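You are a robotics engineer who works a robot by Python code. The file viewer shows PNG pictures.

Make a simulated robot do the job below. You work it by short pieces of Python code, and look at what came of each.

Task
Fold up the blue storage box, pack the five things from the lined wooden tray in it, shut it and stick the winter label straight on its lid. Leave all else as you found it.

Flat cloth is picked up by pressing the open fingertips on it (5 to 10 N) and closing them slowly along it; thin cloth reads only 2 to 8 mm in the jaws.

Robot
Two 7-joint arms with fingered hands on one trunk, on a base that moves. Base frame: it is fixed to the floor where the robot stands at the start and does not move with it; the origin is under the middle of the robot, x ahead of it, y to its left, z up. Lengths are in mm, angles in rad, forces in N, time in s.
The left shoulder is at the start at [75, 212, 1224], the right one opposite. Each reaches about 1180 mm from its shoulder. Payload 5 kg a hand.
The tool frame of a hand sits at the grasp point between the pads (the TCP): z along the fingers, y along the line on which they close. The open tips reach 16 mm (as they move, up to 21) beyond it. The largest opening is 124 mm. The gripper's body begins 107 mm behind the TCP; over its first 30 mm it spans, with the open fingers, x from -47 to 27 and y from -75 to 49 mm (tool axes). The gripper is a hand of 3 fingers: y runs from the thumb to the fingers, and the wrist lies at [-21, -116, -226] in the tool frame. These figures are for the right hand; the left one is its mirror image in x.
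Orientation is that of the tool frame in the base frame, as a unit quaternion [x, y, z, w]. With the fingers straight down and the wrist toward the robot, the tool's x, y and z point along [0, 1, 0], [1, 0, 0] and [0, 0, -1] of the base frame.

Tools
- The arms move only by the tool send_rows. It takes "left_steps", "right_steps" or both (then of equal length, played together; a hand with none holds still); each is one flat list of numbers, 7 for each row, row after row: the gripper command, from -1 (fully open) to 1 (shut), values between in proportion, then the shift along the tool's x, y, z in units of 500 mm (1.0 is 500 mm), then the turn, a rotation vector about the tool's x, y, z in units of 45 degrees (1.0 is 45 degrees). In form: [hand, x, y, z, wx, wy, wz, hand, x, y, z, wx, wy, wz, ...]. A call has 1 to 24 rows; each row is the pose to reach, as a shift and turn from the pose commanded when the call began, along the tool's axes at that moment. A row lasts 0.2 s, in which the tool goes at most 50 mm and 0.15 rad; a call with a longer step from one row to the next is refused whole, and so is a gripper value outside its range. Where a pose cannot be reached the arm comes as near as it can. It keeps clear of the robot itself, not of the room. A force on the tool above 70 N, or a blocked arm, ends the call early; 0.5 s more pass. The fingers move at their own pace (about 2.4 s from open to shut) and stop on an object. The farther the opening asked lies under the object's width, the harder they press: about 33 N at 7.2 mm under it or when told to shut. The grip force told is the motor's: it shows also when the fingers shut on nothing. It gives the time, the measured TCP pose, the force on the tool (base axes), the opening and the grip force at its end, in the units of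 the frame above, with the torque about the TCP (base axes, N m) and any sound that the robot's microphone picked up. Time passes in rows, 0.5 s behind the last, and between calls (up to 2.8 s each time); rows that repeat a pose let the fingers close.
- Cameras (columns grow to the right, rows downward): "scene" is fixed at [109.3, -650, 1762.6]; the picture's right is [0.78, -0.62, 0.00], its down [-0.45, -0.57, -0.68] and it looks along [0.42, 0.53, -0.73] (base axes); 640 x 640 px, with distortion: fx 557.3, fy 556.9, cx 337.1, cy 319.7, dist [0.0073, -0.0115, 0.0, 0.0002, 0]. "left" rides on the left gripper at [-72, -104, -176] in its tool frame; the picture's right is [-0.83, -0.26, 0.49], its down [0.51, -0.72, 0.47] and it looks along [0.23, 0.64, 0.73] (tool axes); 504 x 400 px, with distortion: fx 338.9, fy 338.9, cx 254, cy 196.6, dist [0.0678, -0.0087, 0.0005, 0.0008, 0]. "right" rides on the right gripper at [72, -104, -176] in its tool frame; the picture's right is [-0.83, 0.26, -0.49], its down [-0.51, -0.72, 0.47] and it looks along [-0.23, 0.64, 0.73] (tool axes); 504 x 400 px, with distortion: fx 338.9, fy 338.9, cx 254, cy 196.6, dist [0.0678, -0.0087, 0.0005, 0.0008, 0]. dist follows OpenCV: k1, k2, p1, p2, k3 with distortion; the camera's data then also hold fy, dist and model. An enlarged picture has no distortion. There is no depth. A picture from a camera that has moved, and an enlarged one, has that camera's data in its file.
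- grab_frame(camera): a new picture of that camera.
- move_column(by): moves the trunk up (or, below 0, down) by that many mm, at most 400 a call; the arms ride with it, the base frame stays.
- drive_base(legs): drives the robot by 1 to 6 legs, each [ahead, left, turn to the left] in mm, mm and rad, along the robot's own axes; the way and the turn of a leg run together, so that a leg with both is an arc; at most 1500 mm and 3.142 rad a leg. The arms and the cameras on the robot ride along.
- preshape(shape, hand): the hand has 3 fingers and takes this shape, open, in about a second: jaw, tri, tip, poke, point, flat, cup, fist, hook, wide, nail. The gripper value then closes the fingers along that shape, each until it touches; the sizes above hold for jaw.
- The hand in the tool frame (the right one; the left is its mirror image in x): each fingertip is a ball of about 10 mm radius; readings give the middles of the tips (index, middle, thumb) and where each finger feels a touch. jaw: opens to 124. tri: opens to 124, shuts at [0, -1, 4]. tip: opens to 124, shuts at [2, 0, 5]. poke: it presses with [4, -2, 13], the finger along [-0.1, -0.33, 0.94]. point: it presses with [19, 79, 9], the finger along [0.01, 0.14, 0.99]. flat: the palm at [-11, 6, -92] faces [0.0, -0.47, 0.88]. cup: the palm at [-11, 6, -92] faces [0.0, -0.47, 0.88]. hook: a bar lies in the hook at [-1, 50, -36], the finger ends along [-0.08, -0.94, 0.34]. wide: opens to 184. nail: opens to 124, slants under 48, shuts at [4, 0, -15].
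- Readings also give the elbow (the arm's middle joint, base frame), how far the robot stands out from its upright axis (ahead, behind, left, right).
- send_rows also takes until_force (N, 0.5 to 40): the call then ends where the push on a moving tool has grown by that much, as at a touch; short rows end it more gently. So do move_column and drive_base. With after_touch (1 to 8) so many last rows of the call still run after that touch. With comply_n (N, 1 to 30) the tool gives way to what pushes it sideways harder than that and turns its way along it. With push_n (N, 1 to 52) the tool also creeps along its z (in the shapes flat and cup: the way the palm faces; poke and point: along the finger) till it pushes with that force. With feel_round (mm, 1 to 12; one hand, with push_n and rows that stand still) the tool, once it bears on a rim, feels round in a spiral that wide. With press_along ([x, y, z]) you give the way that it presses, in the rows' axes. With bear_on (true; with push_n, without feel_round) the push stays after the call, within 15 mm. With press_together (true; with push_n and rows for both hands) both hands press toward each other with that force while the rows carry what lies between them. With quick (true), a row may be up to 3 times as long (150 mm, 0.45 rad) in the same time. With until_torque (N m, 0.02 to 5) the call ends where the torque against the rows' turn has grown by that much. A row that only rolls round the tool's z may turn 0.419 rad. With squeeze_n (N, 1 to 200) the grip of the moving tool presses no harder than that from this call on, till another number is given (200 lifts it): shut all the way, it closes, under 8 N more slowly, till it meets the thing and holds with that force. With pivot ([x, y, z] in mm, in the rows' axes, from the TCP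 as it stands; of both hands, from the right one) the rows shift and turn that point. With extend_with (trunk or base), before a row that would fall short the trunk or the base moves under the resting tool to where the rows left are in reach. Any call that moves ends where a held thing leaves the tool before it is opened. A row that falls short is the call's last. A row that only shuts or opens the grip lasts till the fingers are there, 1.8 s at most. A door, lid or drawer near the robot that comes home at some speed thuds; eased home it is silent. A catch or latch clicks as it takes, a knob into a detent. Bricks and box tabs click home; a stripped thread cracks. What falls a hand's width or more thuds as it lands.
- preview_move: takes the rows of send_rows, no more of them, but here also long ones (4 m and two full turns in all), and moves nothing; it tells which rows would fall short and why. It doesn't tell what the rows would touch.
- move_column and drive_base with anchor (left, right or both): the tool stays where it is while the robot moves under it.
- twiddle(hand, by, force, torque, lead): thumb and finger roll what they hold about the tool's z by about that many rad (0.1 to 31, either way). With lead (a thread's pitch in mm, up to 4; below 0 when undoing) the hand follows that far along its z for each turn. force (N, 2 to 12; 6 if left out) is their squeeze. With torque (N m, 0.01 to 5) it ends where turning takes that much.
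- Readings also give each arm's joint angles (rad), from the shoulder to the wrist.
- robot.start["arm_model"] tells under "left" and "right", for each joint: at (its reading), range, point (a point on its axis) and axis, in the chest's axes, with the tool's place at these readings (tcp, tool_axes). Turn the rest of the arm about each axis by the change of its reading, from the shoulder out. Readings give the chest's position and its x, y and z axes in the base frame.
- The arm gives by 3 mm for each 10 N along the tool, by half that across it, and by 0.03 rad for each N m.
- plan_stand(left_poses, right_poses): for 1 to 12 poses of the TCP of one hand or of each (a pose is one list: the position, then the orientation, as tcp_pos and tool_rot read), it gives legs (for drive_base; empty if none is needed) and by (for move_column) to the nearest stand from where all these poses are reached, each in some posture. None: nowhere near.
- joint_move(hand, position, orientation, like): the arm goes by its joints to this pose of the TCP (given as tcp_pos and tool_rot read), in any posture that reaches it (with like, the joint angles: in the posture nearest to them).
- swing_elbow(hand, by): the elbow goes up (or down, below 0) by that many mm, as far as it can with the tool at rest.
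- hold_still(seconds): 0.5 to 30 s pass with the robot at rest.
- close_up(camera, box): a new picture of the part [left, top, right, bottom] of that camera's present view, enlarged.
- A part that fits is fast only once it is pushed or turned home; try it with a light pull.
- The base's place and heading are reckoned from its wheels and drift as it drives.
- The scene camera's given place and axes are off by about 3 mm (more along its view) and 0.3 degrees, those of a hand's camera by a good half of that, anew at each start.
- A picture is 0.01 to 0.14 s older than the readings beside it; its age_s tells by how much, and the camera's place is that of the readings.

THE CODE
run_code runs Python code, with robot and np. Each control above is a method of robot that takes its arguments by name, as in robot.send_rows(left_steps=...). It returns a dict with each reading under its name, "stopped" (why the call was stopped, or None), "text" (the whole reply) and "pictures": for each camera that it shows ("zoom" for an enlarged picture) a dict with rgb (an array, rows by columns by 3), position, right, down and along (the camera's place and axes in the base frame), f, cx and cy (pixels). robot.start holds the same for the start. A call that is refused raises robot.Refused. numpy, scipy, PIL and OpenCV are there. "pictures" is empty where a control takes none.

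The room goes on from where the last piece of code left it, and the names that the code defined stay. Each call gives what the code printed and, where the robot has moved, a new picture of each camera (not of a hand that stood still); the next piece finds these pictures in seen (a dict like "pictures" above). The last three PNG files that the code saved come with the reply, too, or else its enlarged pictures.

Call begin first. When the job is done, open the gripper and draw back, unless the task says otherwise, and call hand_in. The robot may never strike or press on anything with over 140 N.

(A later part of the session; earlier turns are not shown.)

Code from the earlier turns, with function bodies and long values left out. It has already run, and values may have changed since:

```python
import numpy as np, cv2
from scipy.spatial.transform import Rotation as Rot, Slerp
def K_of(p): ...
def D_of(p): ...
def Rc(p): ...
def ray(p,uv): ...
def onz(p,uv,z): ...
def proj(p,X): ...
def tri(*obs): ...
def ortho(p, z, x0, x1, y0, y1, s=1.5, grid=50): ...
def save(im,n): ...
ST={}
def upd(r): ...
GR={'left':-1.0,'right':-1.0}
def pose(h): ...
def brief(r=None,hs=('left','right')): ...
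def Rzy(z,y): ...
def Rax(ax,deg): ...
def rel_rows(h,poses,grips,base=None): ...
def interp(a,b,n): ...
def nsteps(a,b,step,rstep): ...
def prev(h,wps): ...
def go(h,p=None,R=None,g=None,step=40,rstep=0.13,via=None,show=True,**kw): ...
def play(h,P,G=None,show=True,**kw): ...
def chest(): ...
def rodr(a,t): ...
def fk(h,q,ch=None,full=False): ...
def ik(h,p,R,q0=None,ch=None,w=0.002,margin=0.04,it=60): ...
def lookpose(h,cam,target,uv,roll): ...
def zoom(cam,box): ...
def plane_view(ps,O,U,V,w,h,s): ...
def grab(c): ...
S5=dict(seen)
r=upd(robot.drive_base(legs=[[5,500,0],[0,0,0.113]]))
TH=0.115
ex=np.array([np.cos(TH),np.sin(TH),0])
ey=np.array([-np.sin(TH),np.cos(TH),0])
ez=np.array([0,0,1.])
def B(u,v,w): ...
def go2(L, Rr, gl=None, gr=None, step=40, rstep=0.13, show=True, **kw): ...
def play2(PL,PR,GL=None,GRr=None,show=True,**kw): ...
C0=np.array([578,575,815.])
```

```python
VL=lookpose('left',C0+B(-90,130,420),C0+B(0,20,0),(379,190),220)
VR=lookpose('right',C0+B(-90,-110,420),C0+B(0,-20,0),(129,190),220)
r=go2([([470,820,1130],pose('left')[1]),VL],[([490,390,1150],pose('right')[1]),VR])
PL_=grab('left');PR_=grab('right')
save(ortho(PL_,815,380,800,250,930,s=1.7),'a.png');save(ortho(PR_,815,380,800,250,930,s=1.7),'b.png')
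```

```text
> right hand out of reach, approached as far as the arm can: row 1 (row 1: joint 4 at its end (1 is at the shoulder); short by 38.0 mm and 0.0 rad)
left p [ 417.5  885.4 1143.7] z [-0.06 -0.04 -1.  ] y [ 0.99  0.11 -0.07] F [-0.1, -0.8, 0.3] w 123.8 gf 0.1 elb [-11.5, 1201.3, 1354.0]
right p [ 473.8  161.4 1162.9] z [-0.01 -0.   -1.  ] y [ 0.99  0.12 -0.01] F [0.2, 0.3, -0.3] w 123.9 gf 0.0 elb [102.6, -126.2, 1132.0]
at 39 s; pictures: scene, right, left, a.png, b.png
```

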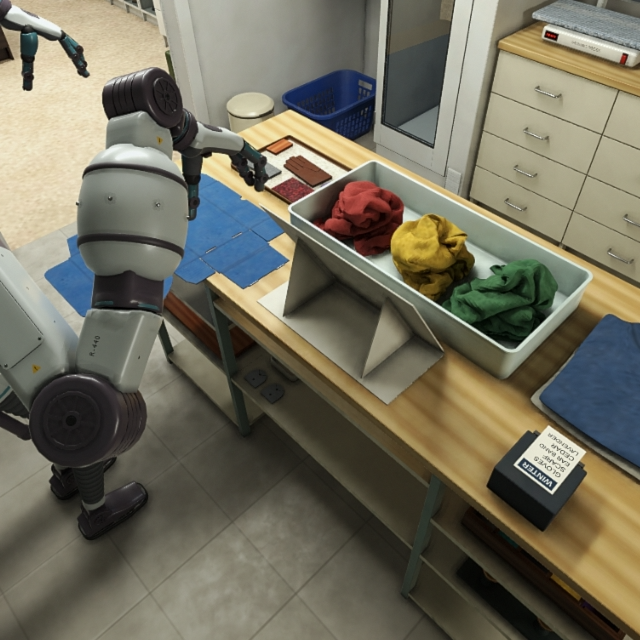

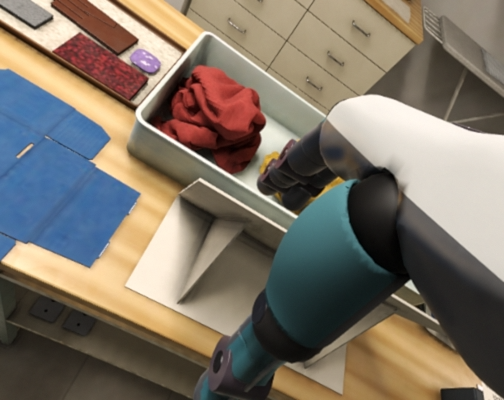

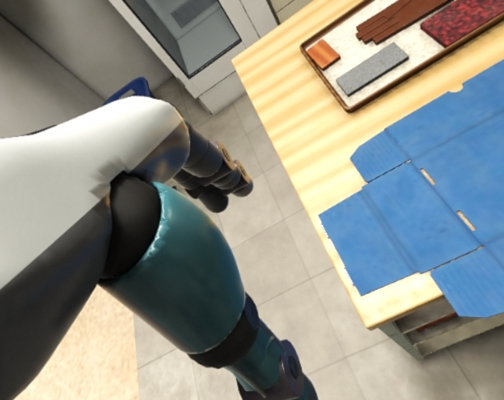

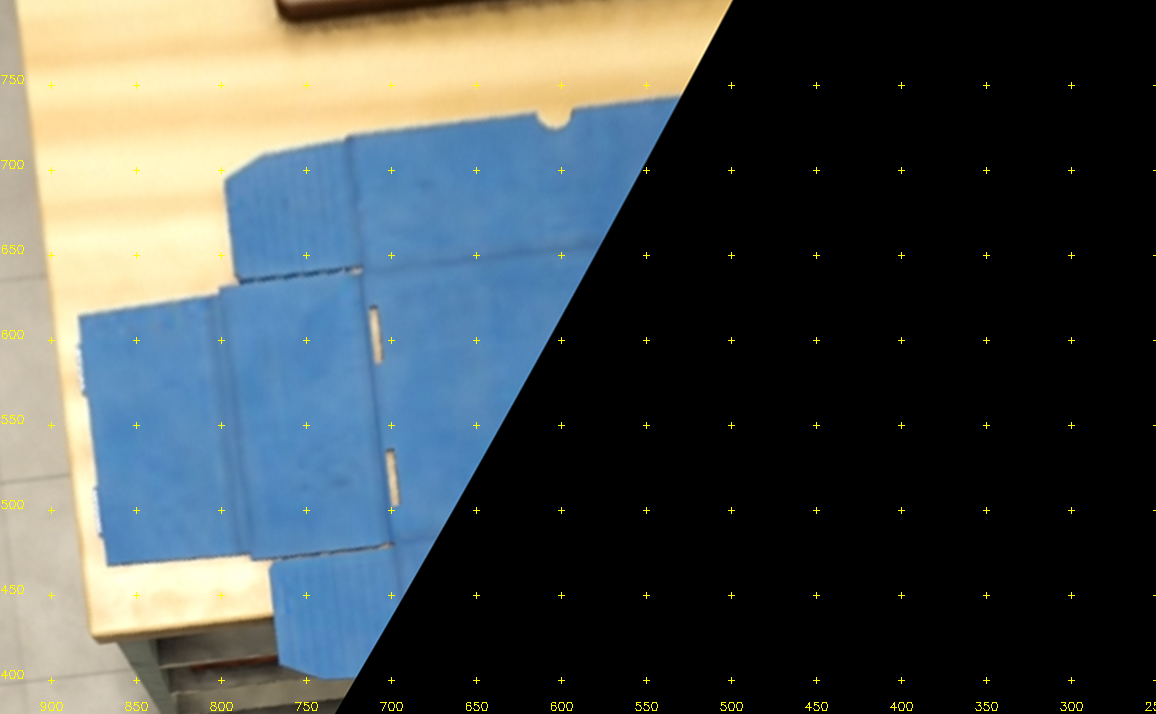

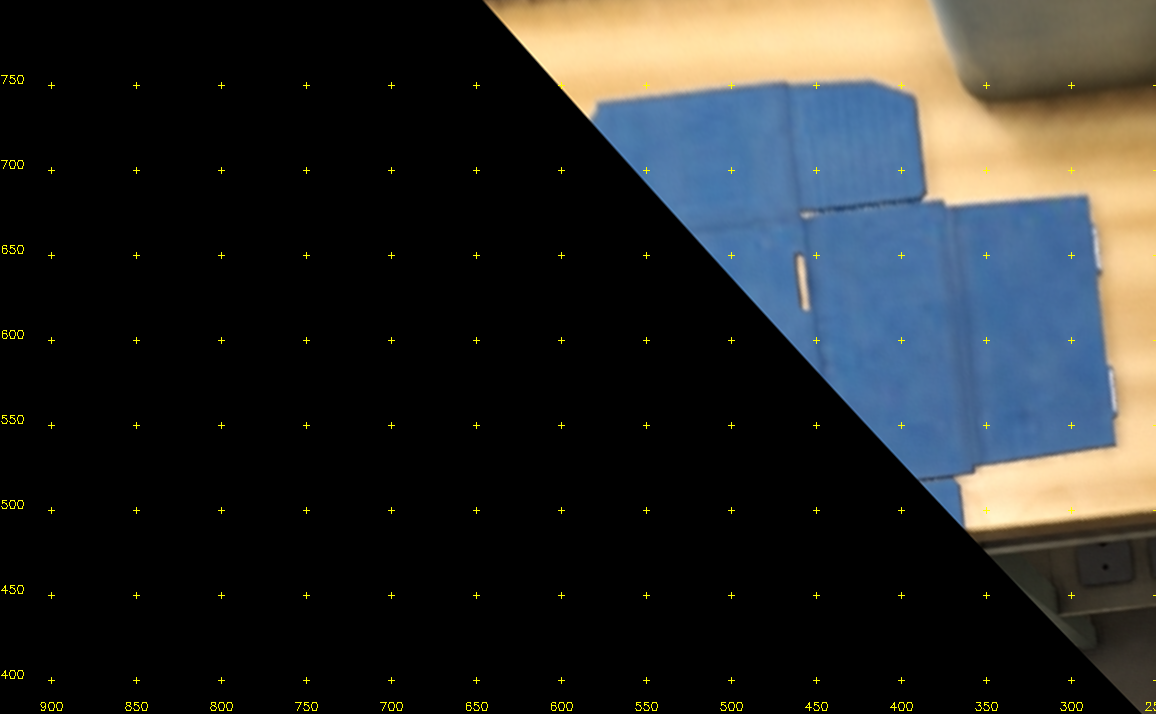

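```python
def failed(r): return bool(r['stopped']) or 'out of reach' in r['text']
def play(h,P,G=None,show=True,**kw):
    G=G or [GR[h]]*len(P)
    for i in range(0,len(P),24):
        r=upd(robot.send_rows(**{h+'_steps':rel_rows(h,P[i:i+24],G[i:i+24])},**kw))
        GR[h]=G[i:i+24][-1]
        if show and (i+24<len(P)): brief(r,())
        if failed(r): break
    if show: brief(r,(h,))
    return r
def play2(PL,PR,GL=None,GRr=None,show=True,**kw):
    GL=GL or [GR['left']]*len(PL);GRr=GRr or [GR['right']]*len(PR)
    for i in range(0,len(PL),24):
        r=upd(robot.send_rows(left_steps=rel_rows('left',PL[i:i+24],GL[i:i+24]),right_steps=rel_rows('right',PR[i:i+24],GRr[i:i+24]),**kw))
        GR['left']=GL[i:i+24][-1];GR['right']=GRr[i:i+24][-1]
        if show and (i+24<len(PL)): brief(r,())
        if failed(r): break
    if show: brief(r)
    return r
r=go2([([500,860,1130],pose('left')[1]),([520,800,1100],pose('left')[1]),VL],[([560,200,1170],pose('right')[1]),([580,390,1150],pose('right')[1]),VR])
PL_=grab('left');PR_=grab('right')
save(ortho(PL_,815,380,800,250,930,s=1.7),'a.png');save(ortho(PR_,815,380,800,250,930,s=1.7),'b.png')
```

```text
left p [ 513.4  735.2 1025.1] z [-0.32 -0.14 -0.94] y [ 0.95 -0.03 -0.32] F [-0.2, -0.5, 0.1] w 123.9 gf 0.1 elb [226.9, 1143.8, 1386.7]
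right p [ 556.1  414.6 1030.5] z [-0.33  0.02 -0.94] y [ 0.91  0.27 -0.31] F [-0.1, -0.8, 0.1] w 123.9 gf 0.1 elb [343.9, -11.0, 1119.6]
at 43 s; pictures: scene, right, left, a.png, b.png
```

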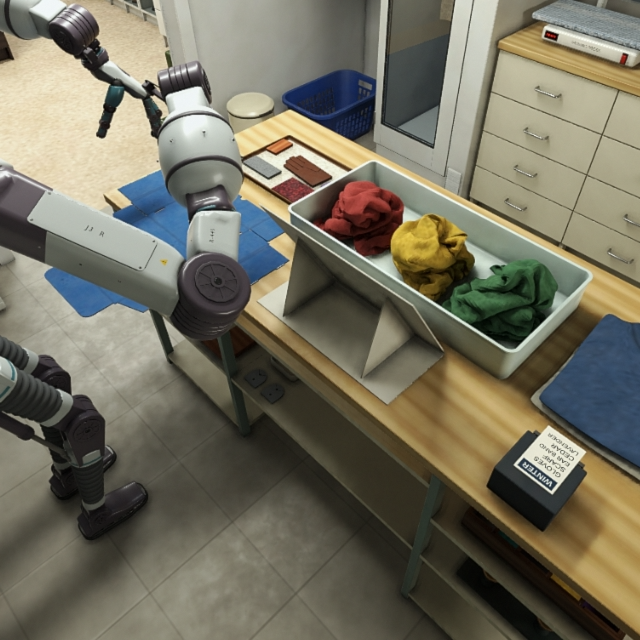

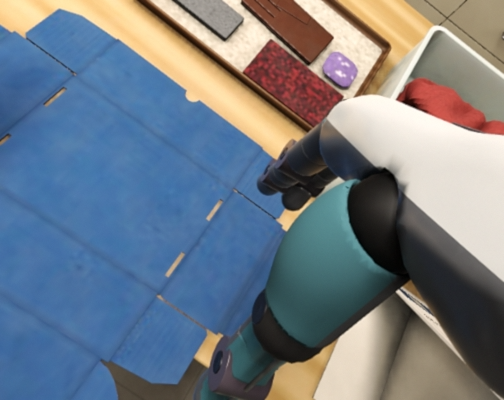

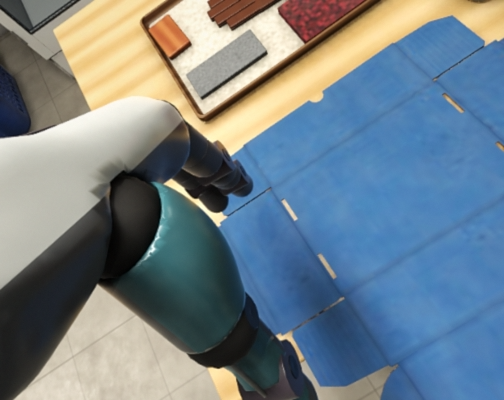

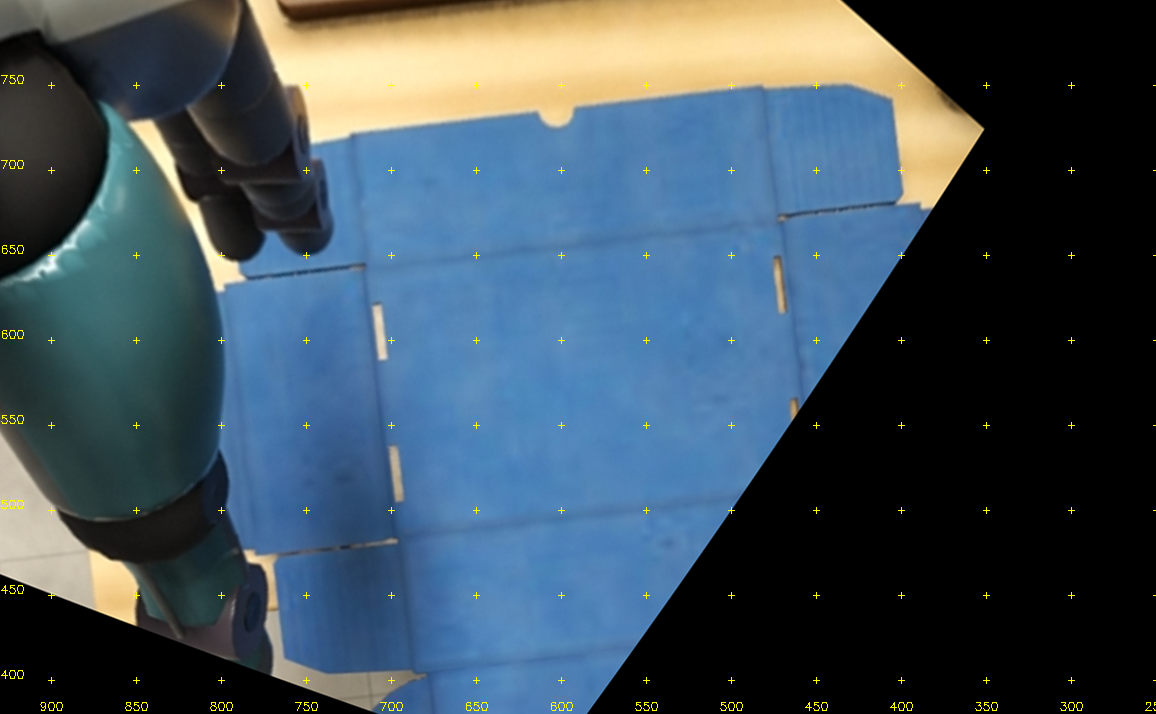

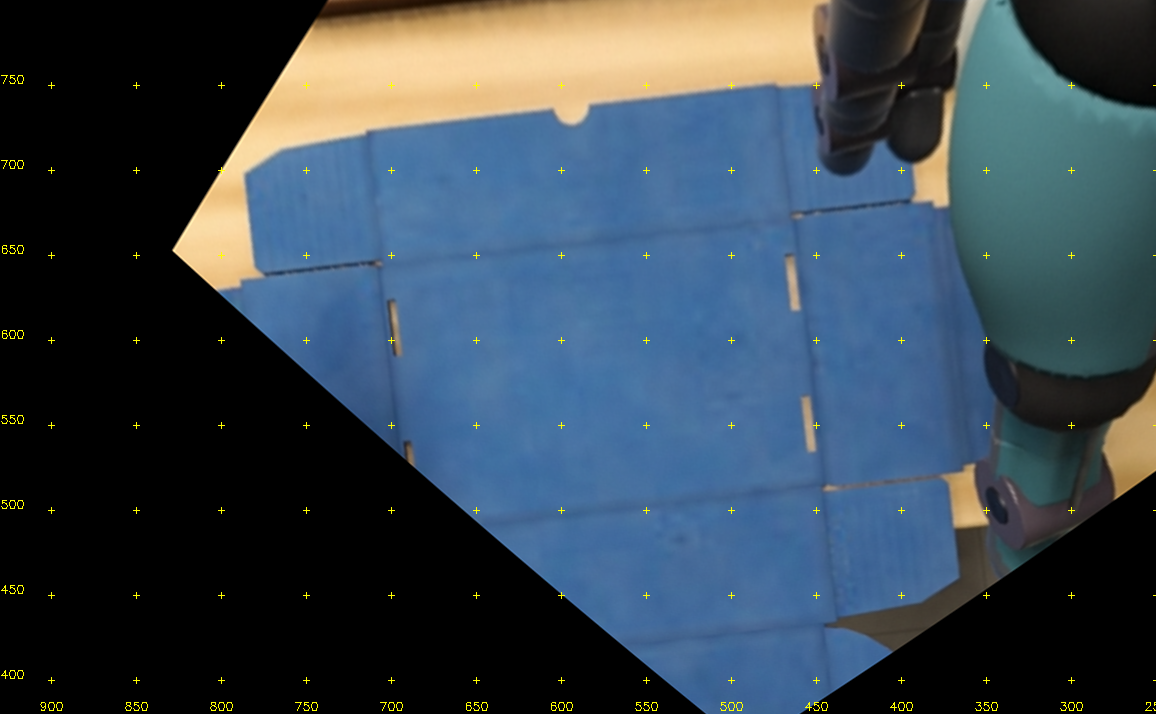

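```python
r=upd(robot.preshape(shape='poke',hand='left'));print(r['left_fingertips'],r['left_grip_width'])
r=upd(robot.preshape(shape='nail',hand='right'));print(r['right_fingertips'],r['right_grip_width'])
GR['left']=-1;GR['right']=-1
def tips(h):
    p,R=pose(h);return p+np.array(ST[h+'_fingertips'])@R.T
Rl=Rzy([0,0,-1],B(1,-0.6,0))
r=go('left',[575,640,850],Rl)
r=go('left',[575,640,795],Rl,until_force=3,step=10)
print(r['text']);print(tips('left'))
```

```text
[[-2.9, 9.4, 6.3], [12.7, -3.2, -51.9], [-13.9, 0.0, -43.5]] 0.1
[[1.1, 66.4, 4.3], [-13.6, -4.1, -50.4], [-0.2, -72.7, 2.2]] 118.9
left p [572.4 639.9 851.8] z [-0.   -0.01 -1.  ] y [ 0.91 -0.41  0.  ] F [-0.2, 0.3, -0.1] w 0.1 gf 0.0 elb [321.7, 1074.7, 1276.6]
STOP: stopped in row 5 (left hand): the force on the tool changed by as much as was asked; the commanded pose now lies on the row's line, as far along as the tool got
  > left_touch: [[-7.8, 4.9, 14.6], -, -]
left p [576.8 640.2 817.8] z [ 0.  0. -1.] y [ 0.91 -0.41  0.  ] F [0.6, 0.4, 1.1] w 0.1 gf 0.0 elb [323.2, 1063.7, 1256.3]
time_s: 49.6
left_tcp_pos: [576.8, 640.2, 817.8]
left_tool_rot: [0.84, 0.543, 0.001, 0.0]
left_ft_force: [0.6, 0.4, 1.1]
left_torque: [0.03, -0.02, -0.03]
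left_grip_width: 0.1
left_grip_force: 0.0
left_shape: poke
left_fingertips: [[-4.0, 0.7, 4.4], [13.5, -4.3, -57.4], [-7.4, -3.8, -49.8]]
left_touch: [[-7.8, 4.9, 14.6], -, -]
left_joint angles: [1.599, 0.752, -2.028, 1.986, 0.442, -0.763, 1.267]
left_elbow: [323.2, 1063.7, 1256.3]
right_tcp_pos: [556.4, 414.8, 1030.1]
right_tool_rot: [0.599, 0.783, -0.094, -0.139]
right_ft_force: [0.3, 0.1, -0.1]
right_torque: [0.04, 0.0, 0.03]
right_grip_width: 119.2
right_grip_force: 0.0
right_shape: nail
right_fingertips: [[1.1, 66.4, 4.3], [-12.3, -3.9, -57.0], [-0.2, -72.7, 2.2]]
right_joint angles: [0.979, 0.846, -0.747, 2.201, 1.011, -1.682, 0.899]
right_elbow: [340.7, -9.6, 1119.8]
left joints allow a turn about the tool's z of: [0.698, -2.094]
trunk travel left (down, up): [-533.0, 31.0]
robot x, y, heading: [-2.5, 510.8, 0.119]
stands out: [646.0, 260.0, 604.0, 646.0]
chest position: [12.6, 507.1, 1353.8]
chest axes: [[0.9642, 0.1167, -0.2383], [-0.1201, 0.9928, 0.0], [0.2366, 0.0286, 0.9712]]
stopped in row 5 (left hand): the force on the tool changed by as much as was asked; the commanded pose now lies on the row's line, as far along as the tool got
[[575.8  636.27 813.39]
 [578.33 654.21 875.22]
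 [570.21 634.96 867.58]]
at 50 s; pictures: scene, right, left
```

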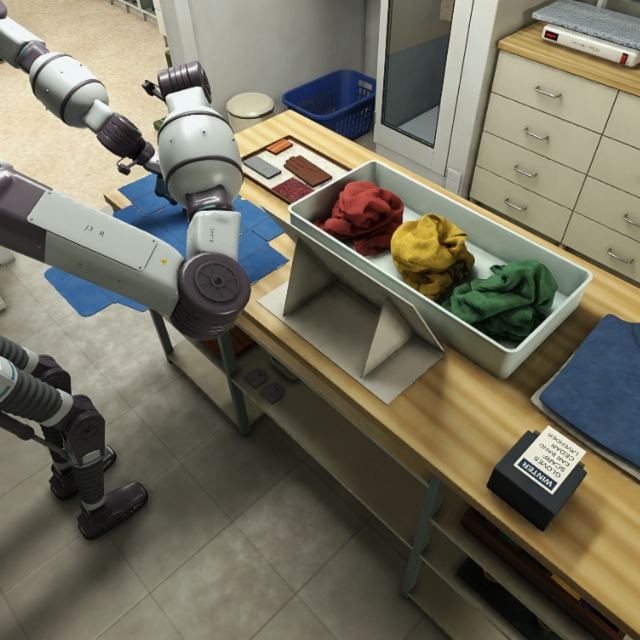

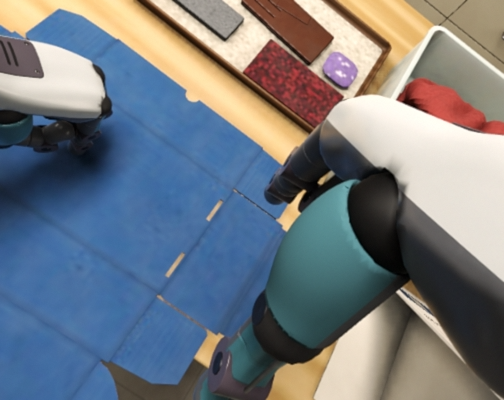

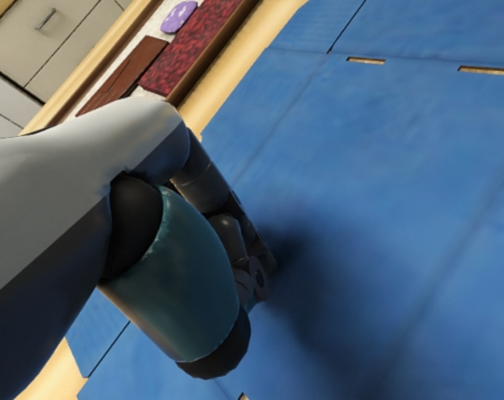

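```python
def bview(p,O,w,u0,u1,v0,v1,s=2,grid=20,th=None):
    th=TH if th is None else th
    a=np.array([np.cos(th),np.sin(th),0]);b=np.array([-np.sin(th),np.cos(th),0])
    Oo=np.array([O[0],O[1],w])+u1*a+v1*b
    im=plane_view(p if isinstance(p,list) else [p],Oo,-b,-a,v1-v0,u1-u0,s)
    if grid:
        for u in np.arange(np.ceil(u0/grid)*grid,u1,grid):
            r_=int((u1-u)*s);cv2.putText(im,str(int(u)),(0,r_+3),0,0.35,(255,255,0),1)
            for v in np.arange(np.ceil(v0/grid)*grid,v1,grid): cv2.drawMarker(im,(int((v1-v)*s),r_),(255,255,0),0,3,1)
        for v in np.arange(np.ceil(v0/grid)*grid,v1,grid): cv2.putText(im,str(int(v)),(int((v1-v)*s)-12,im.shape[0]-4),0,0.35,(255,255,0),1)
    return im
O=np.array([580,581,803.])
save(bview(PL_,O,803,-190,190,-220,220,2.5),'a.png');save(bview(PR_,O,803,-190,190,-220,220,2.5),'b.png')
save(bview(S5['left'],O-[0,8,0],803,-430,60,-220,240,2.2),'c.png')
r=go('left',VL[0],VL[1],via=[([577,640,900],Rl)])
```

```text
left p [ 514.9  734.6 1027.4] z [-0.31 -0.15 -0.94] y [ 0.95 -0.04 -0.31] F [-1.0, -0.1, -0.3] w 0.1 gf 0.1 elb [232.3, 1140.8, 1394.5]
at 52 s; pictures: scene, left, a.png, b.png, c.png
```

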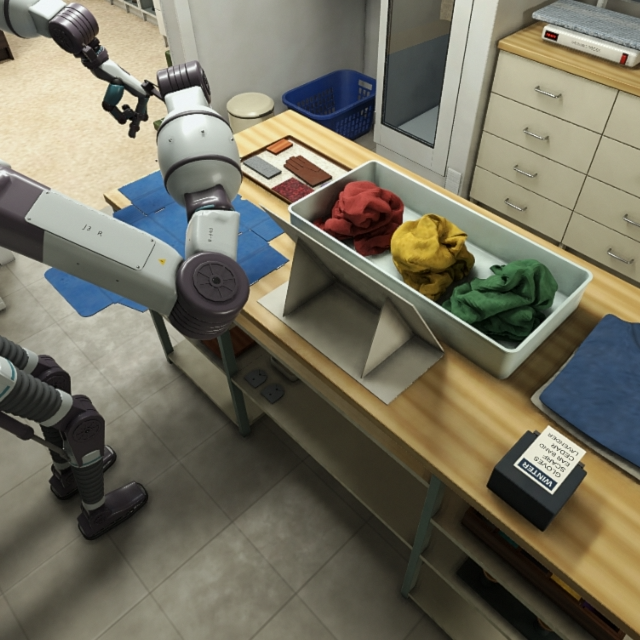

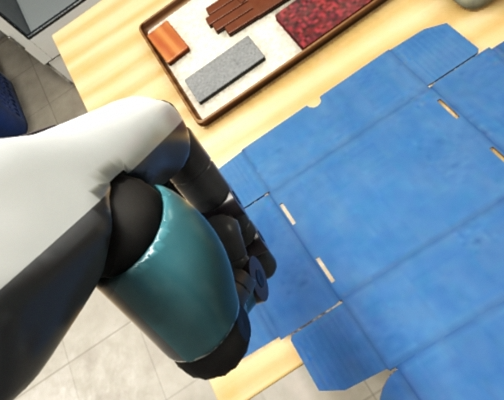

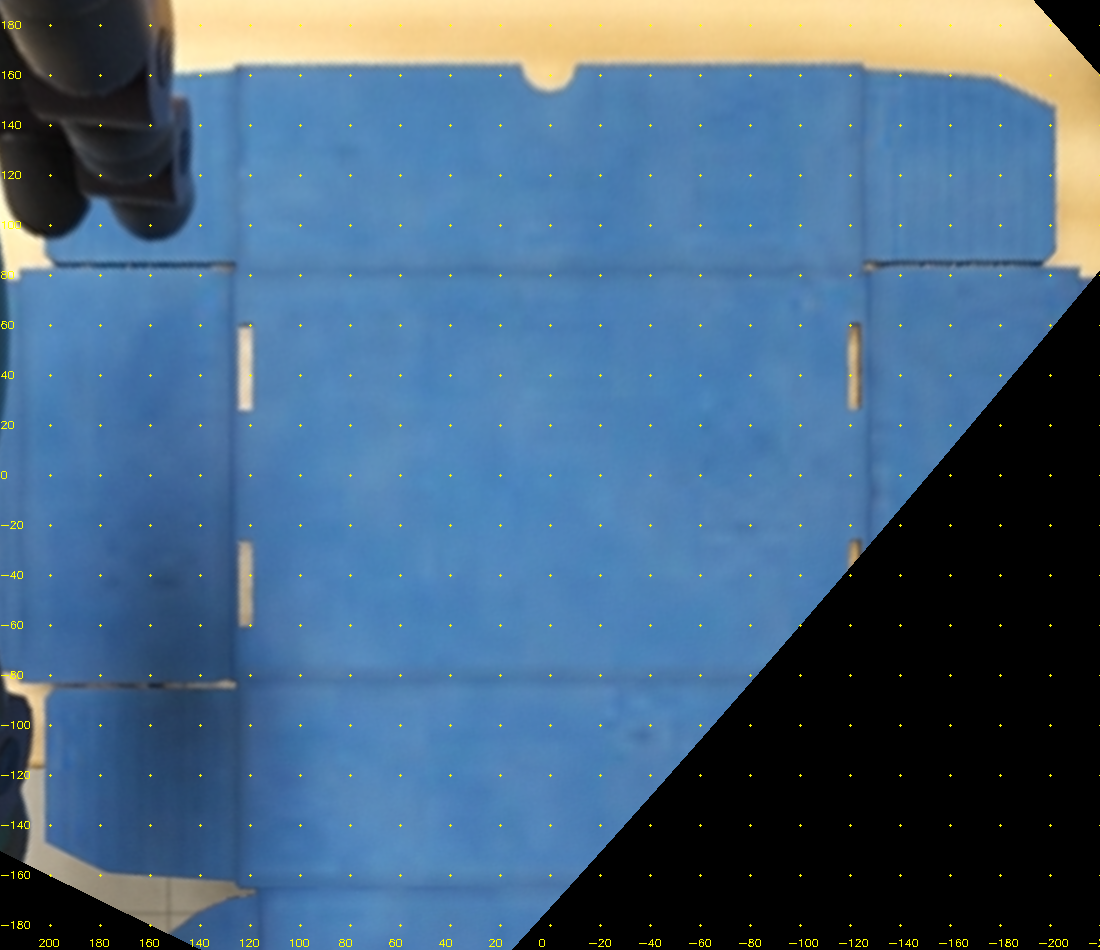

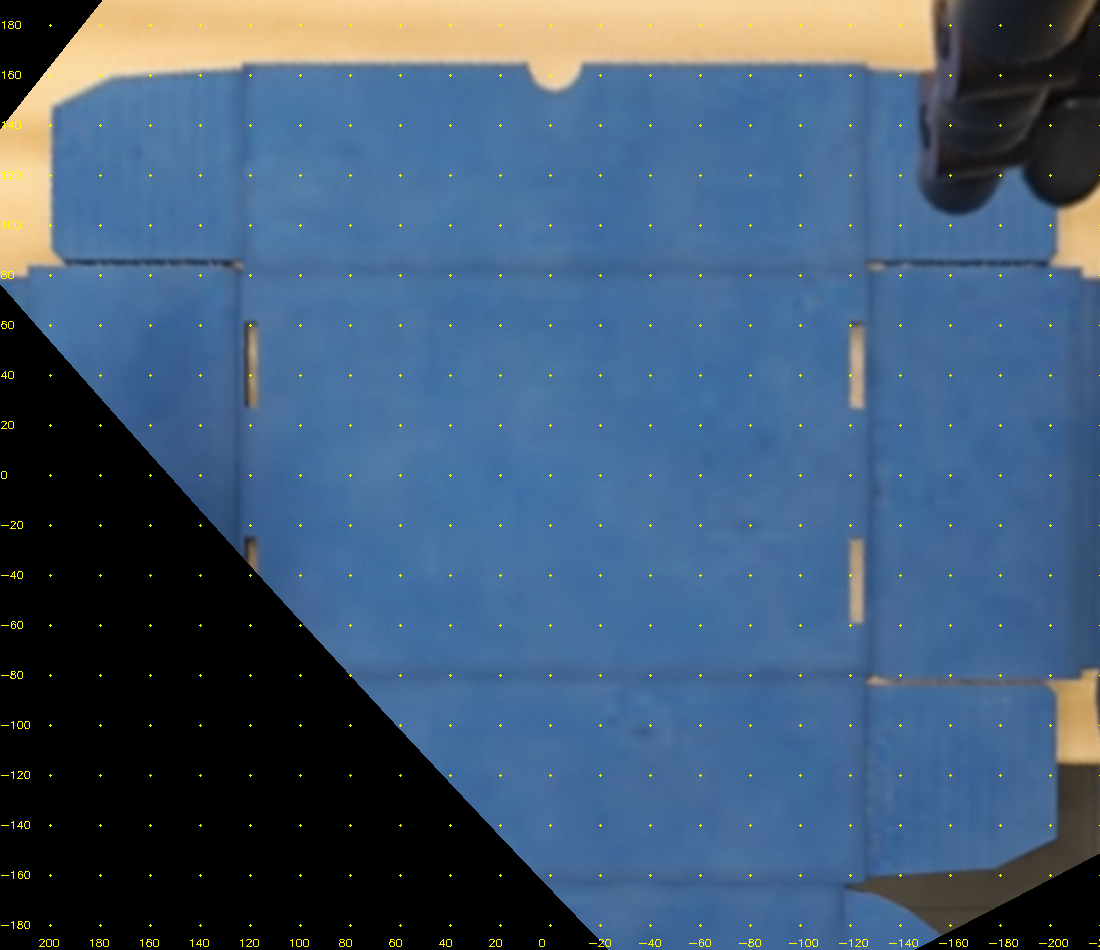

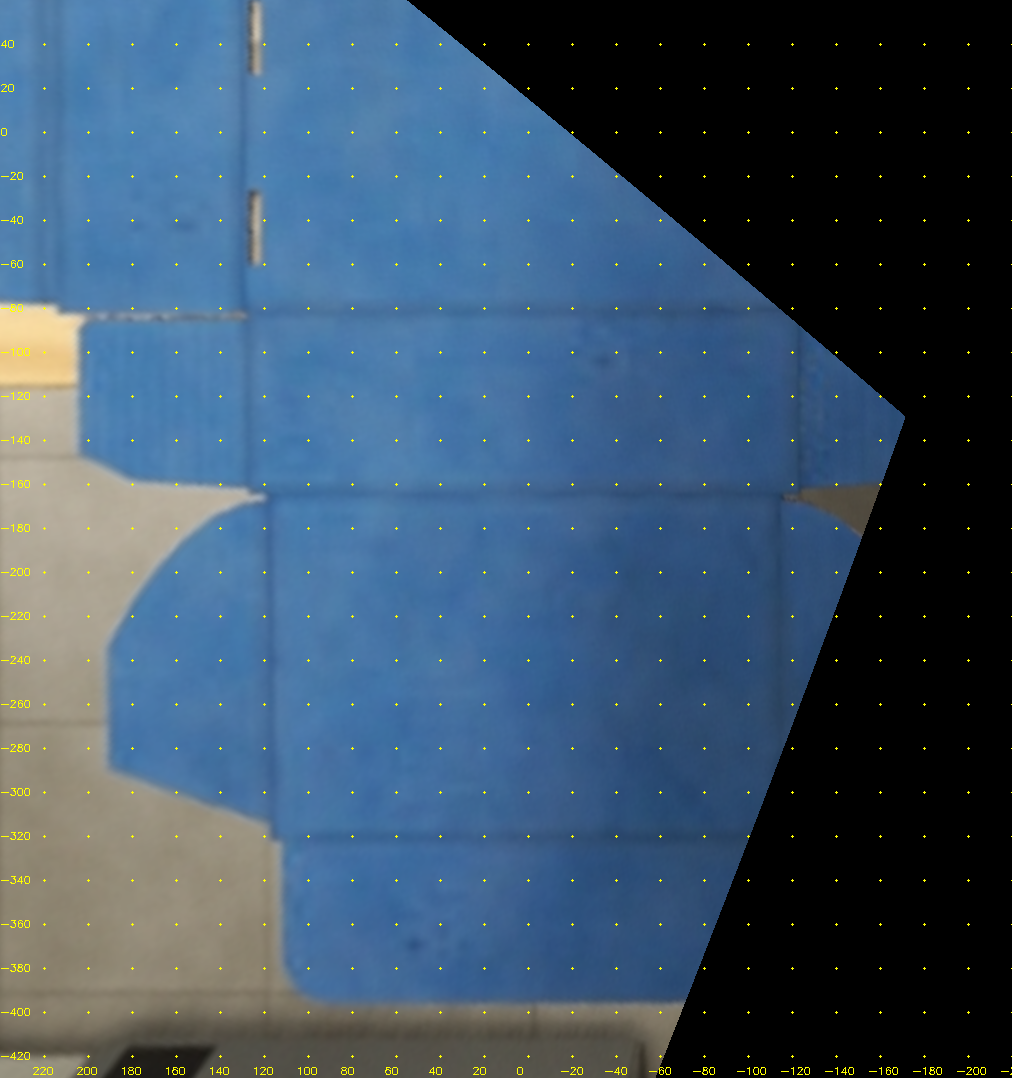

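```python
def W(u,v,w): return np.array([O[0],O[1],800.])+B(u,v,w)
def toW(p): d=np.array(p)-np.array([O[0],O[1],800.]); return np.stack([d@ex,d@ey,d@ez],-1)
def findlook(h,cam,target,uv=None,pr=False,best=True):
    uv=uv or ((379,190) if h=='left' else (129,190));out=[]
    for roll in range(0,360,10):
        p,R=lookpose(h,np.array(cam,float),target,uv,roll)
        q,e,a=ik(h,p,R)
        if e<2 and a<0.02:
            d=Rot.from_matrix(pose(h)[1].T@R).magnitude();out.append((d,roll,p,R,q))
            if pr: print(roll,toW(p),R[:,2],R[:,1],q)
    out.sort(key=lambda t:t[0]);return (out[0][2],out[0][3]) if out else None
Rd=Rzy([0,0,-1],ex)
def wid(w): return 1-2*w/124
r=go('right',W(20,-130,200),Rd,g=wid(40))
r=play('right',[pose('right')]*4)
print(r['right_fingertips'],r['right_grip_width'])
v=findlook('left',W(10,180,290),W(20,-130,200));print(toW(v[0]),v[1])
```

```text
right p [ 616.2  454.  1001.5] z [ 0.  0. -1.] y [0.99 0.12 0.  ] F [0.4, 0.1, 0.8] w 43.4 gf 0.0 elb [349.3, 27.3, 1088.3]
right p [ 616.2  453.7 1001.6] z [ 0.  0. -1.] y [0.99 0.12 0.  ] F [-0.9, 0.3, -0.3] w 39.0 gf 0.2 elb [351.6, 24.3, 1088.2]
[[4.2, 29.8, -14.1], [-12.8, -4.0, -56.6], [2.3, -31.5, -15.7]] 39.0
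[ 31.89  14.85 151.36] [[ 0.18  0.91 -0.38]
 [ 0.38 -0.42 -0.83]
 [-0.91  0.   -0.42]]
at 55 s; pictures: scene, right
```

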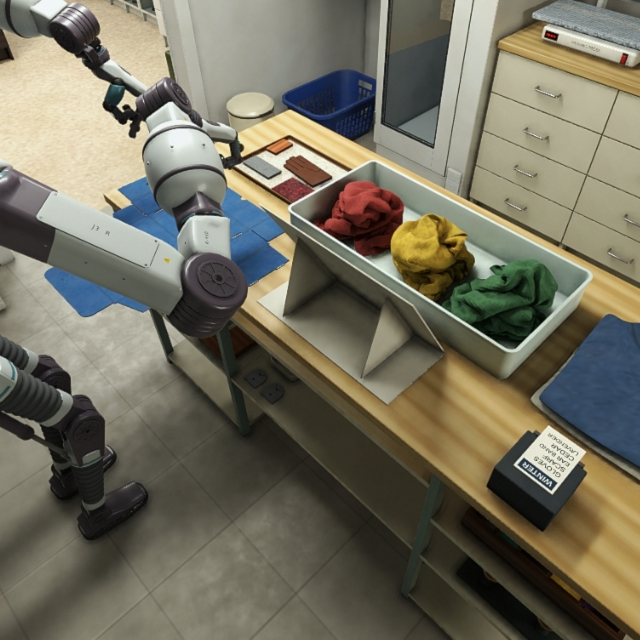

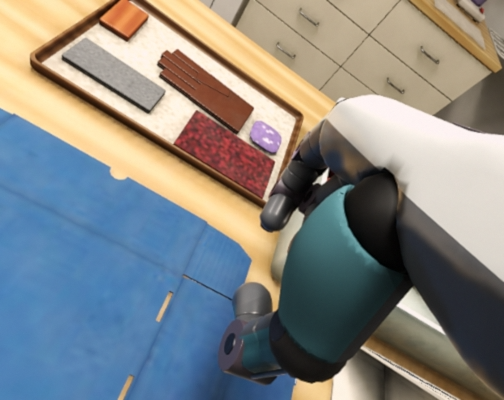

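```python
v=findlook('left',W(10,190,270),W(20,-130,215));print(toW(v[0]),v[1])
r=go('left',*v)
def upright(p,target,size=120,s=6,up=(0,0,1)):
    d=np.array(target)-p['position'];d/=np.linalg.norm(d);rt=np.cross(d,up);rt/=np.linalg.norm(rt);dn=np.cross(d,rt)
    return np.array(target)-size/2*rt-size/2*dn,rt,dn
def look(cam,target,size=140,px=800,up=(0,0,1),ret=False):
    p=grab(cam);Oo,rt,dn=upright(p,target,size,up=up)
    c=proj(p,[Oo,Oo+size*rt,Oo+size*dn,Oo+size*(rt+dn)]);H,Wd=p['rgb'].shape[:2]
    lo=np.clip(c.min(0)-2,0,[Wd-20,H-20]);hi=np.clip(c.max(0)+2,lo+16,[Wd,H])
    ps=[p]
    try: ps.append(zoom(cam,[lo[0],lo[1],hi[0],hi[1]]))
    except Exception as e: print(e)
    im=plane_view(ps,Oo,rt,dn,size,size,px/size)
    vp={'position':p['position'],'right':rt,'down':dn,'along':np.cross(rt,dn),'f':np.linalg.norm(np.array(target)-p['position'])*px/size,'cx':px/2-.5,'cy':px/2-.5,'rgb':im}
    return vp
def mark(vp,pts,col=(255,0,0),r=2,im=None):
    im=vp['rgb'].copy() if im is None else im
    for q in proj(vp,pts): cv2.circle(im,(int(round(q[0])),int(round(q[1]))),r,col,-1)
    return im
vp=look('left',pose('right')[0]+[0,0,20],130)
save(mark(vp,list(tips('right'))+[pose('right')[0]]),'a.png')
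```

```text
[ 32.22  10.34 150.81] [[ 0.19  0.91 -0.37]
 [ 0.28 -0.41 -0.87]
 [-0.94  0.06 -0.33]]
left p [607.4 596.8 950.5] z [-0.38 -0.86 -0.34] y [ 0.91 -0.42  0.06] F [-0.2, -0.1, 0.1] w 0.1 gf 0.0 elb [230.1, 1075.8, 1115.8]
at 57 s; pictures: scene, left, a.png
```

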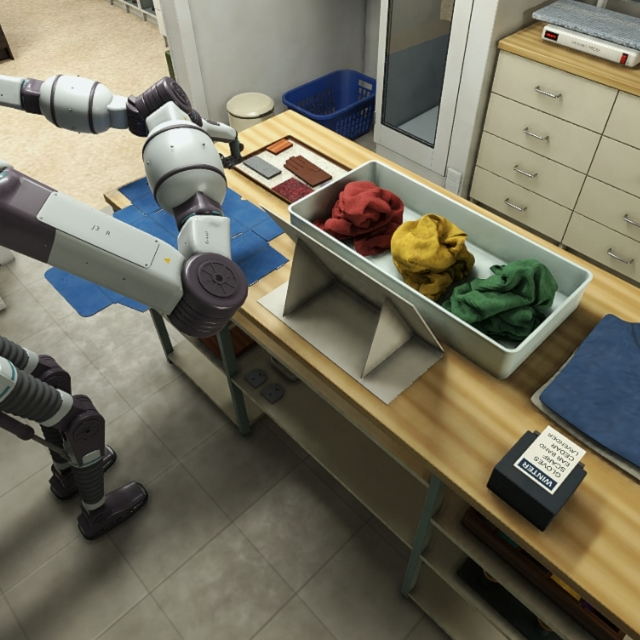

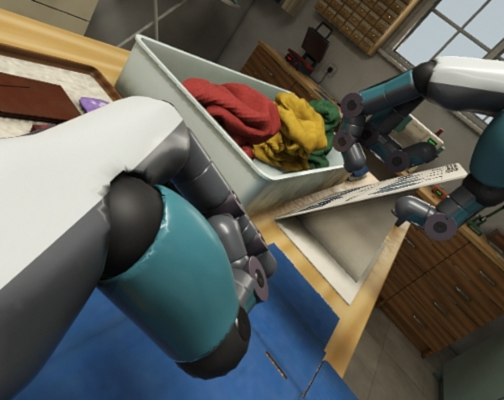

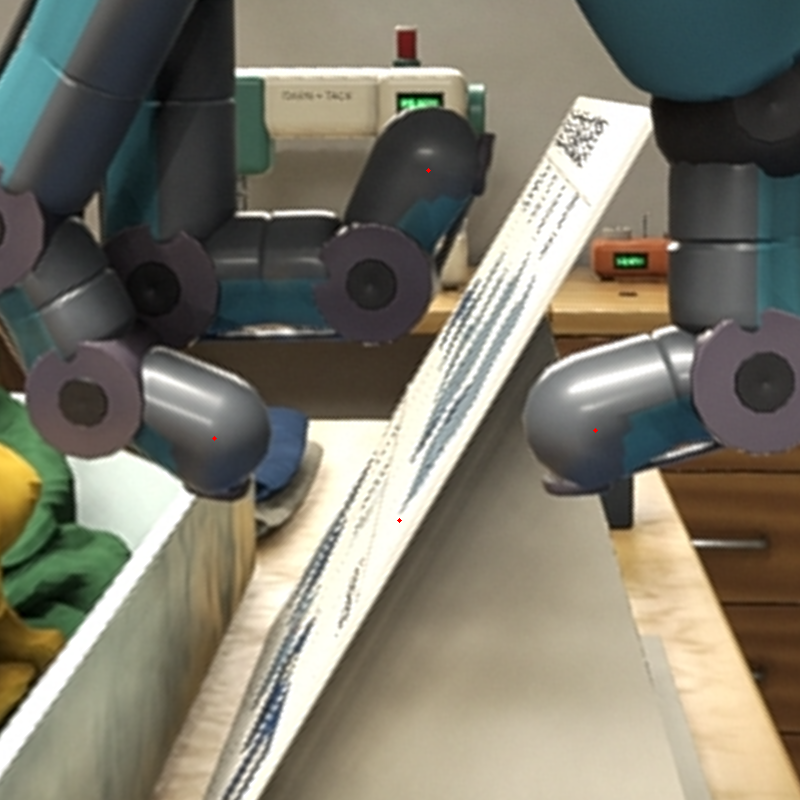

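```python
def toolgrid(h,vp,x=0):
    im=vp['rgb'].copy();p,R=pose(h)
    for y in range(-100,121,20):
        for z in range(-140,41,20):
            q=proj(vp,p+R@np.array([x,y,z]))[0].astype(int);cv2.circle(im,tuple(int(t) for t in q),2,(255,255,0),-1)
            if y%40==0 and z%40==0: cv2.putText(im,f'{y},{z}',(int(q[0])+3,int(q[1])-3),0,0.4,(255,255,0),1)
    return mark(vp,tips(h),im=im,r=3)
def shape(h,s):
    r=upd(robot.preshape(shape=s,hand=h));GR[h]=-1;return r
r=go('right',W(10,-130,175),Rd,g=-1)
for s,n in(('hook','a.png'),('point','b.png'),('poke','c.png')):
    shape('right',s);r=upd(robot.hold_still(seconds=1));print(s,r['right_fingertips'])
    vp=look('left',pose('right')[0]+B(10,0,55),200);save(toolgrid('right',vp),n)
```

```text
right p [605.1 452.  976.1] z [-0. -0. -1.] y [ 0.99  0.12 -0.  ] F [-0.4, -0.2, -0.1] w 67.4 gf 0.0 elb [335.6, 23.8, 1078.1]
hook [[12.1, 42.0, -18.9], [-13.5, 47.3, -12.3], [62.0, 58.9, -51.7]]
point [[19.5, 76.5, -0.5], [-13.5, -7.8, -68.9], [23.4, 36.7, -32.9]]
poke [[5.1, -0.4, 3.8], [-13.5, -3.3, -55.9], [9.3, -5.9, -48.9]]
at 66 s; pictures: scene, right, a.png, b.png, c.png
```

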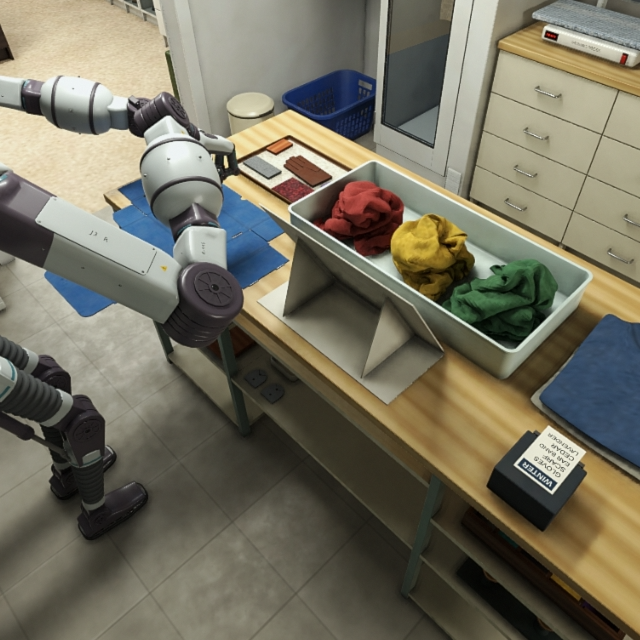

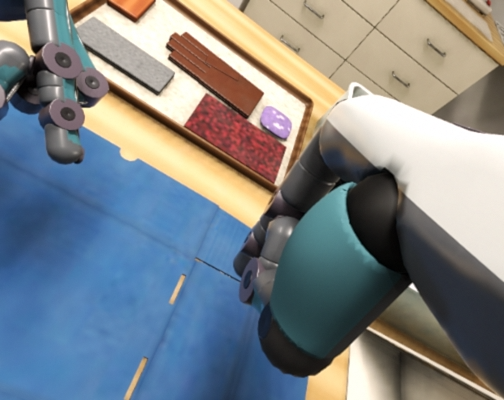

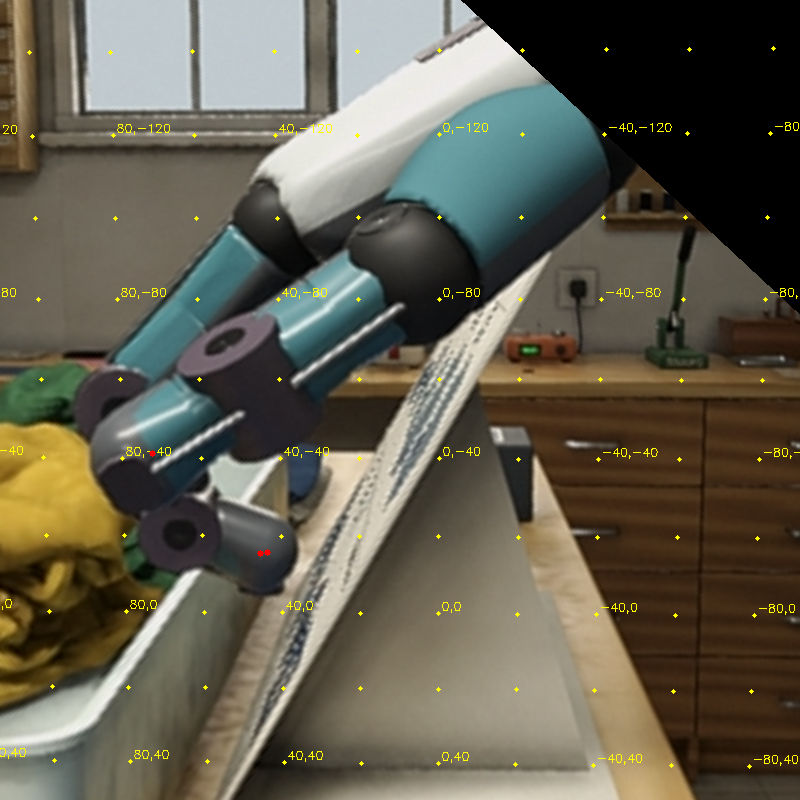

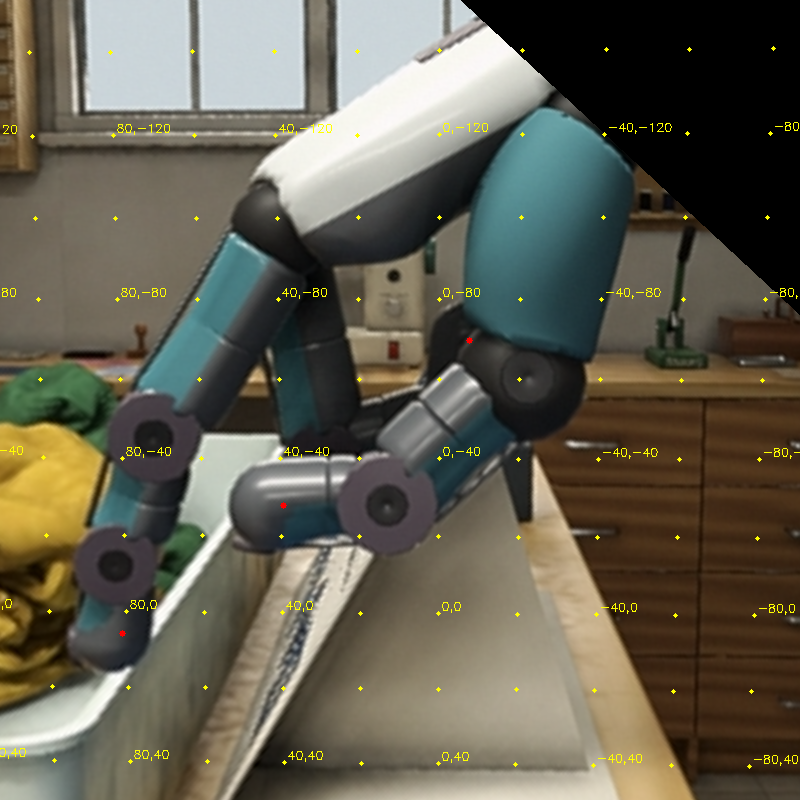

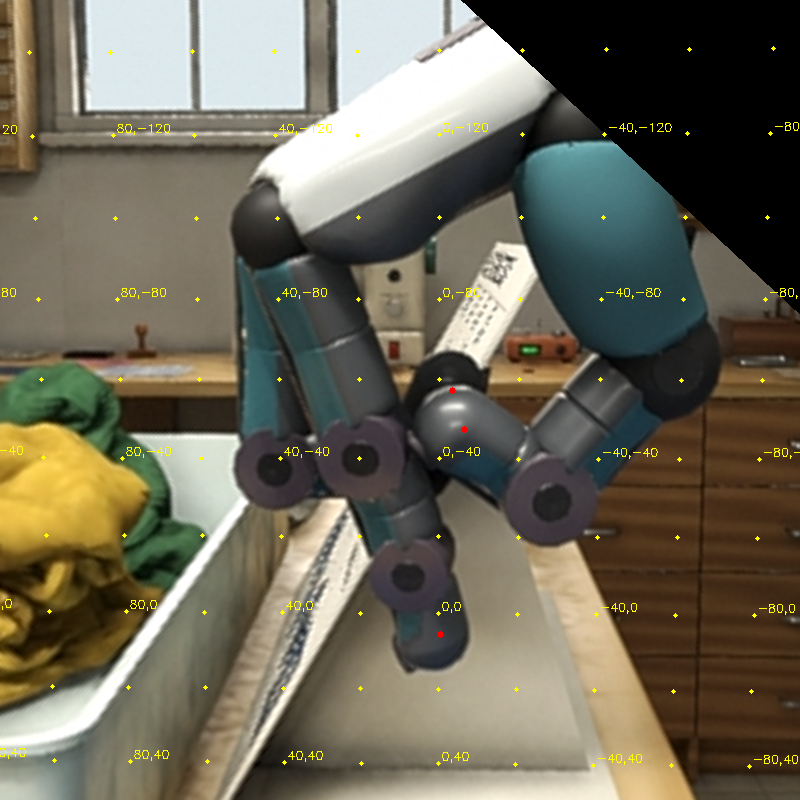

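```python
CARDQ=np.array([[588,222,1065],[639,-186,1065],[781,-174,805],[730,235,805.]])
a_,b_=np.meshgrid(np.linspace(0,1,21),np.linspace(0,1,15))
CARDP=(CARDQ[0]+a_[...,None]*(CARDQ[1]-CARDQ[0])+b_[...,None]*(CARDQ[3]-CARDQ[0])).reshape(-1,3)
def segd(P,a,b):
    d=b-a;t=np.clip((P-a)@d/(d@d),0,1);return np.linalg.norm(P-(a+t[:,None]*d),axis=1).min()
def caps(h,q,ch=None):
    p,R,pts,axs=fk(h,q,ch,True);s=1 if h=='right' else -1
    T=lambda x,y,z:p+R@np.array([s*x,y,z])
    e,w=pts[3],pts[5];m=pts[4]
    return [('upper',pts[1],e,65),('fore1',e,m,60),('fore2',m+(w-m)*0.2,m+(w-m)*0.55,80),('wrist',m+(w-m)*0.55,w,55),('hand',w,T(-5,20,-105),35),('cam',T(0,-104,-200),T(72,-104,-176),18)]
def clr(h,q,P=None,ch=None):
    P=CARDP if P is None else P
    return min((round(segd(P,a,b)-r_),n) for n,a,b,r_ in caps(h,q,ch))
def sim(h,P,q0=None,Pobs=None,pr=True):
    q=np.array(ST[h+'_joint angles'] if q0 is None else q0);worst=(999,'');me=0;ma=0
    for p,R in P:
        q,e,a=ik(h,p,R,q,margin=0.02);me=max(me,e);ma=max(ma,a);worst=min(worst,clr(h,q,Pobs))
    if pr: print(h,'err',round(me,1),round(ma,3),'clear',worst,'q',q,'elbow',fk(h,q,full=True)[2][3])
    return q
def path(h,wps,step=40,rstep=0.13,start=None):
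    P=[];c=start or pose(h)
    for w in wps:
        w=(np.array(w[0],float),w[1]);P+=interp(c,w,nsteps(c,w,step,rstep));c=w
    return P
def bytip(tip,R,loc): return (np.array(tip)-R@np.array(loc,float),R)
def tiltR(d,deg):
    # tool y toward horizontal direction d, tool z leaning against d by deg
    d=np.array(d,float);d/=np.linalg.norm(d);t=np.radians(deg)
    return Rzy(-np.sin(t)*d-np.cos(t)*ez,np.cos(t)*d-np.sin(t)*ez)
def dirv(deg): return B(np.cos(np.radians(deg)),np.sin(np.radians(deg)),0)
r=go('left',W(0,130,220),tiltR(ex,15))
shape('left','jaw')
r=upd(robot.swing_elbow(hand='right',by=280));brief(r)
r=upd(robot.swing_elbow(hand='left',by=150));brief(r)
FL=[3,71.5,5];PK={'left':[-4.5,0,4],'right':[4.5,0,4]}
sim('left',path('left',[bytip(W(185,85,10),tiltR(ex,45),FL)]))
sim('right',path('right',[bytip(W(-15,-80,13),tiltR(dirv(20),0),PK['right'])]))
```

```text
left p [ 565.4  711.6 1017.9] z [-0.25 -0.03 -0.97] y [ 0.96  0.11 -0.26] F [-0.7, 0.4, 0.1] w 0.1 gf 0.1 elb [300.6, 1094.8, 1393.0]
left p [ 565.9  710.1 1019.5] z [-0.25 -0.03 -0.97] y [ 0.96  0.11 -0.26] F [-0.5, 0.2, 0.5] w 119.0 gf 0.1 elb [302.6, 1094.4, 1393.9]
right p [604.9 451.5 976. ] z [ 0.  0. -1.] y [0.99 0.12 0.  ] F [-0.4, -0.1, -0.6] w 0.0 gf 0.0 elb [436.7, 9.4, 1360.5]
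left p [ 564.3  711.2 1018. ] z [-0.26 -0.03 -0.97] y [ 0.96  0.11 -0.26] F [0.0, 0.2, -0.9] w 119.0 gf 0.1 elb [328.1, 1019.3, 1542.7]
right p [602.7 452.3 974.4] z [-0.01 -0.   -1.  ] y [ 0.99  0.12 -0.01] F [-0.9, 0.6, -1.3] w 0.0 gf 0.0 elb [435.3, 11.4, 1362.1]
left err 0.1 0.0 clear (394, 'cam') q [ 1.85  0.29 -2.28  1.13  2.06 -1.08  0.65] elbow [ 454.88  887.29 1344.61]
right err 0.0 0.0 clear (51, 'fore2') q [ 1.67  0.73 -2.15  2.05  0.35 -0.9   1.58] elbow [ 458.28   50.46 1278.24]
at 75 s; pictures: scene, left
```

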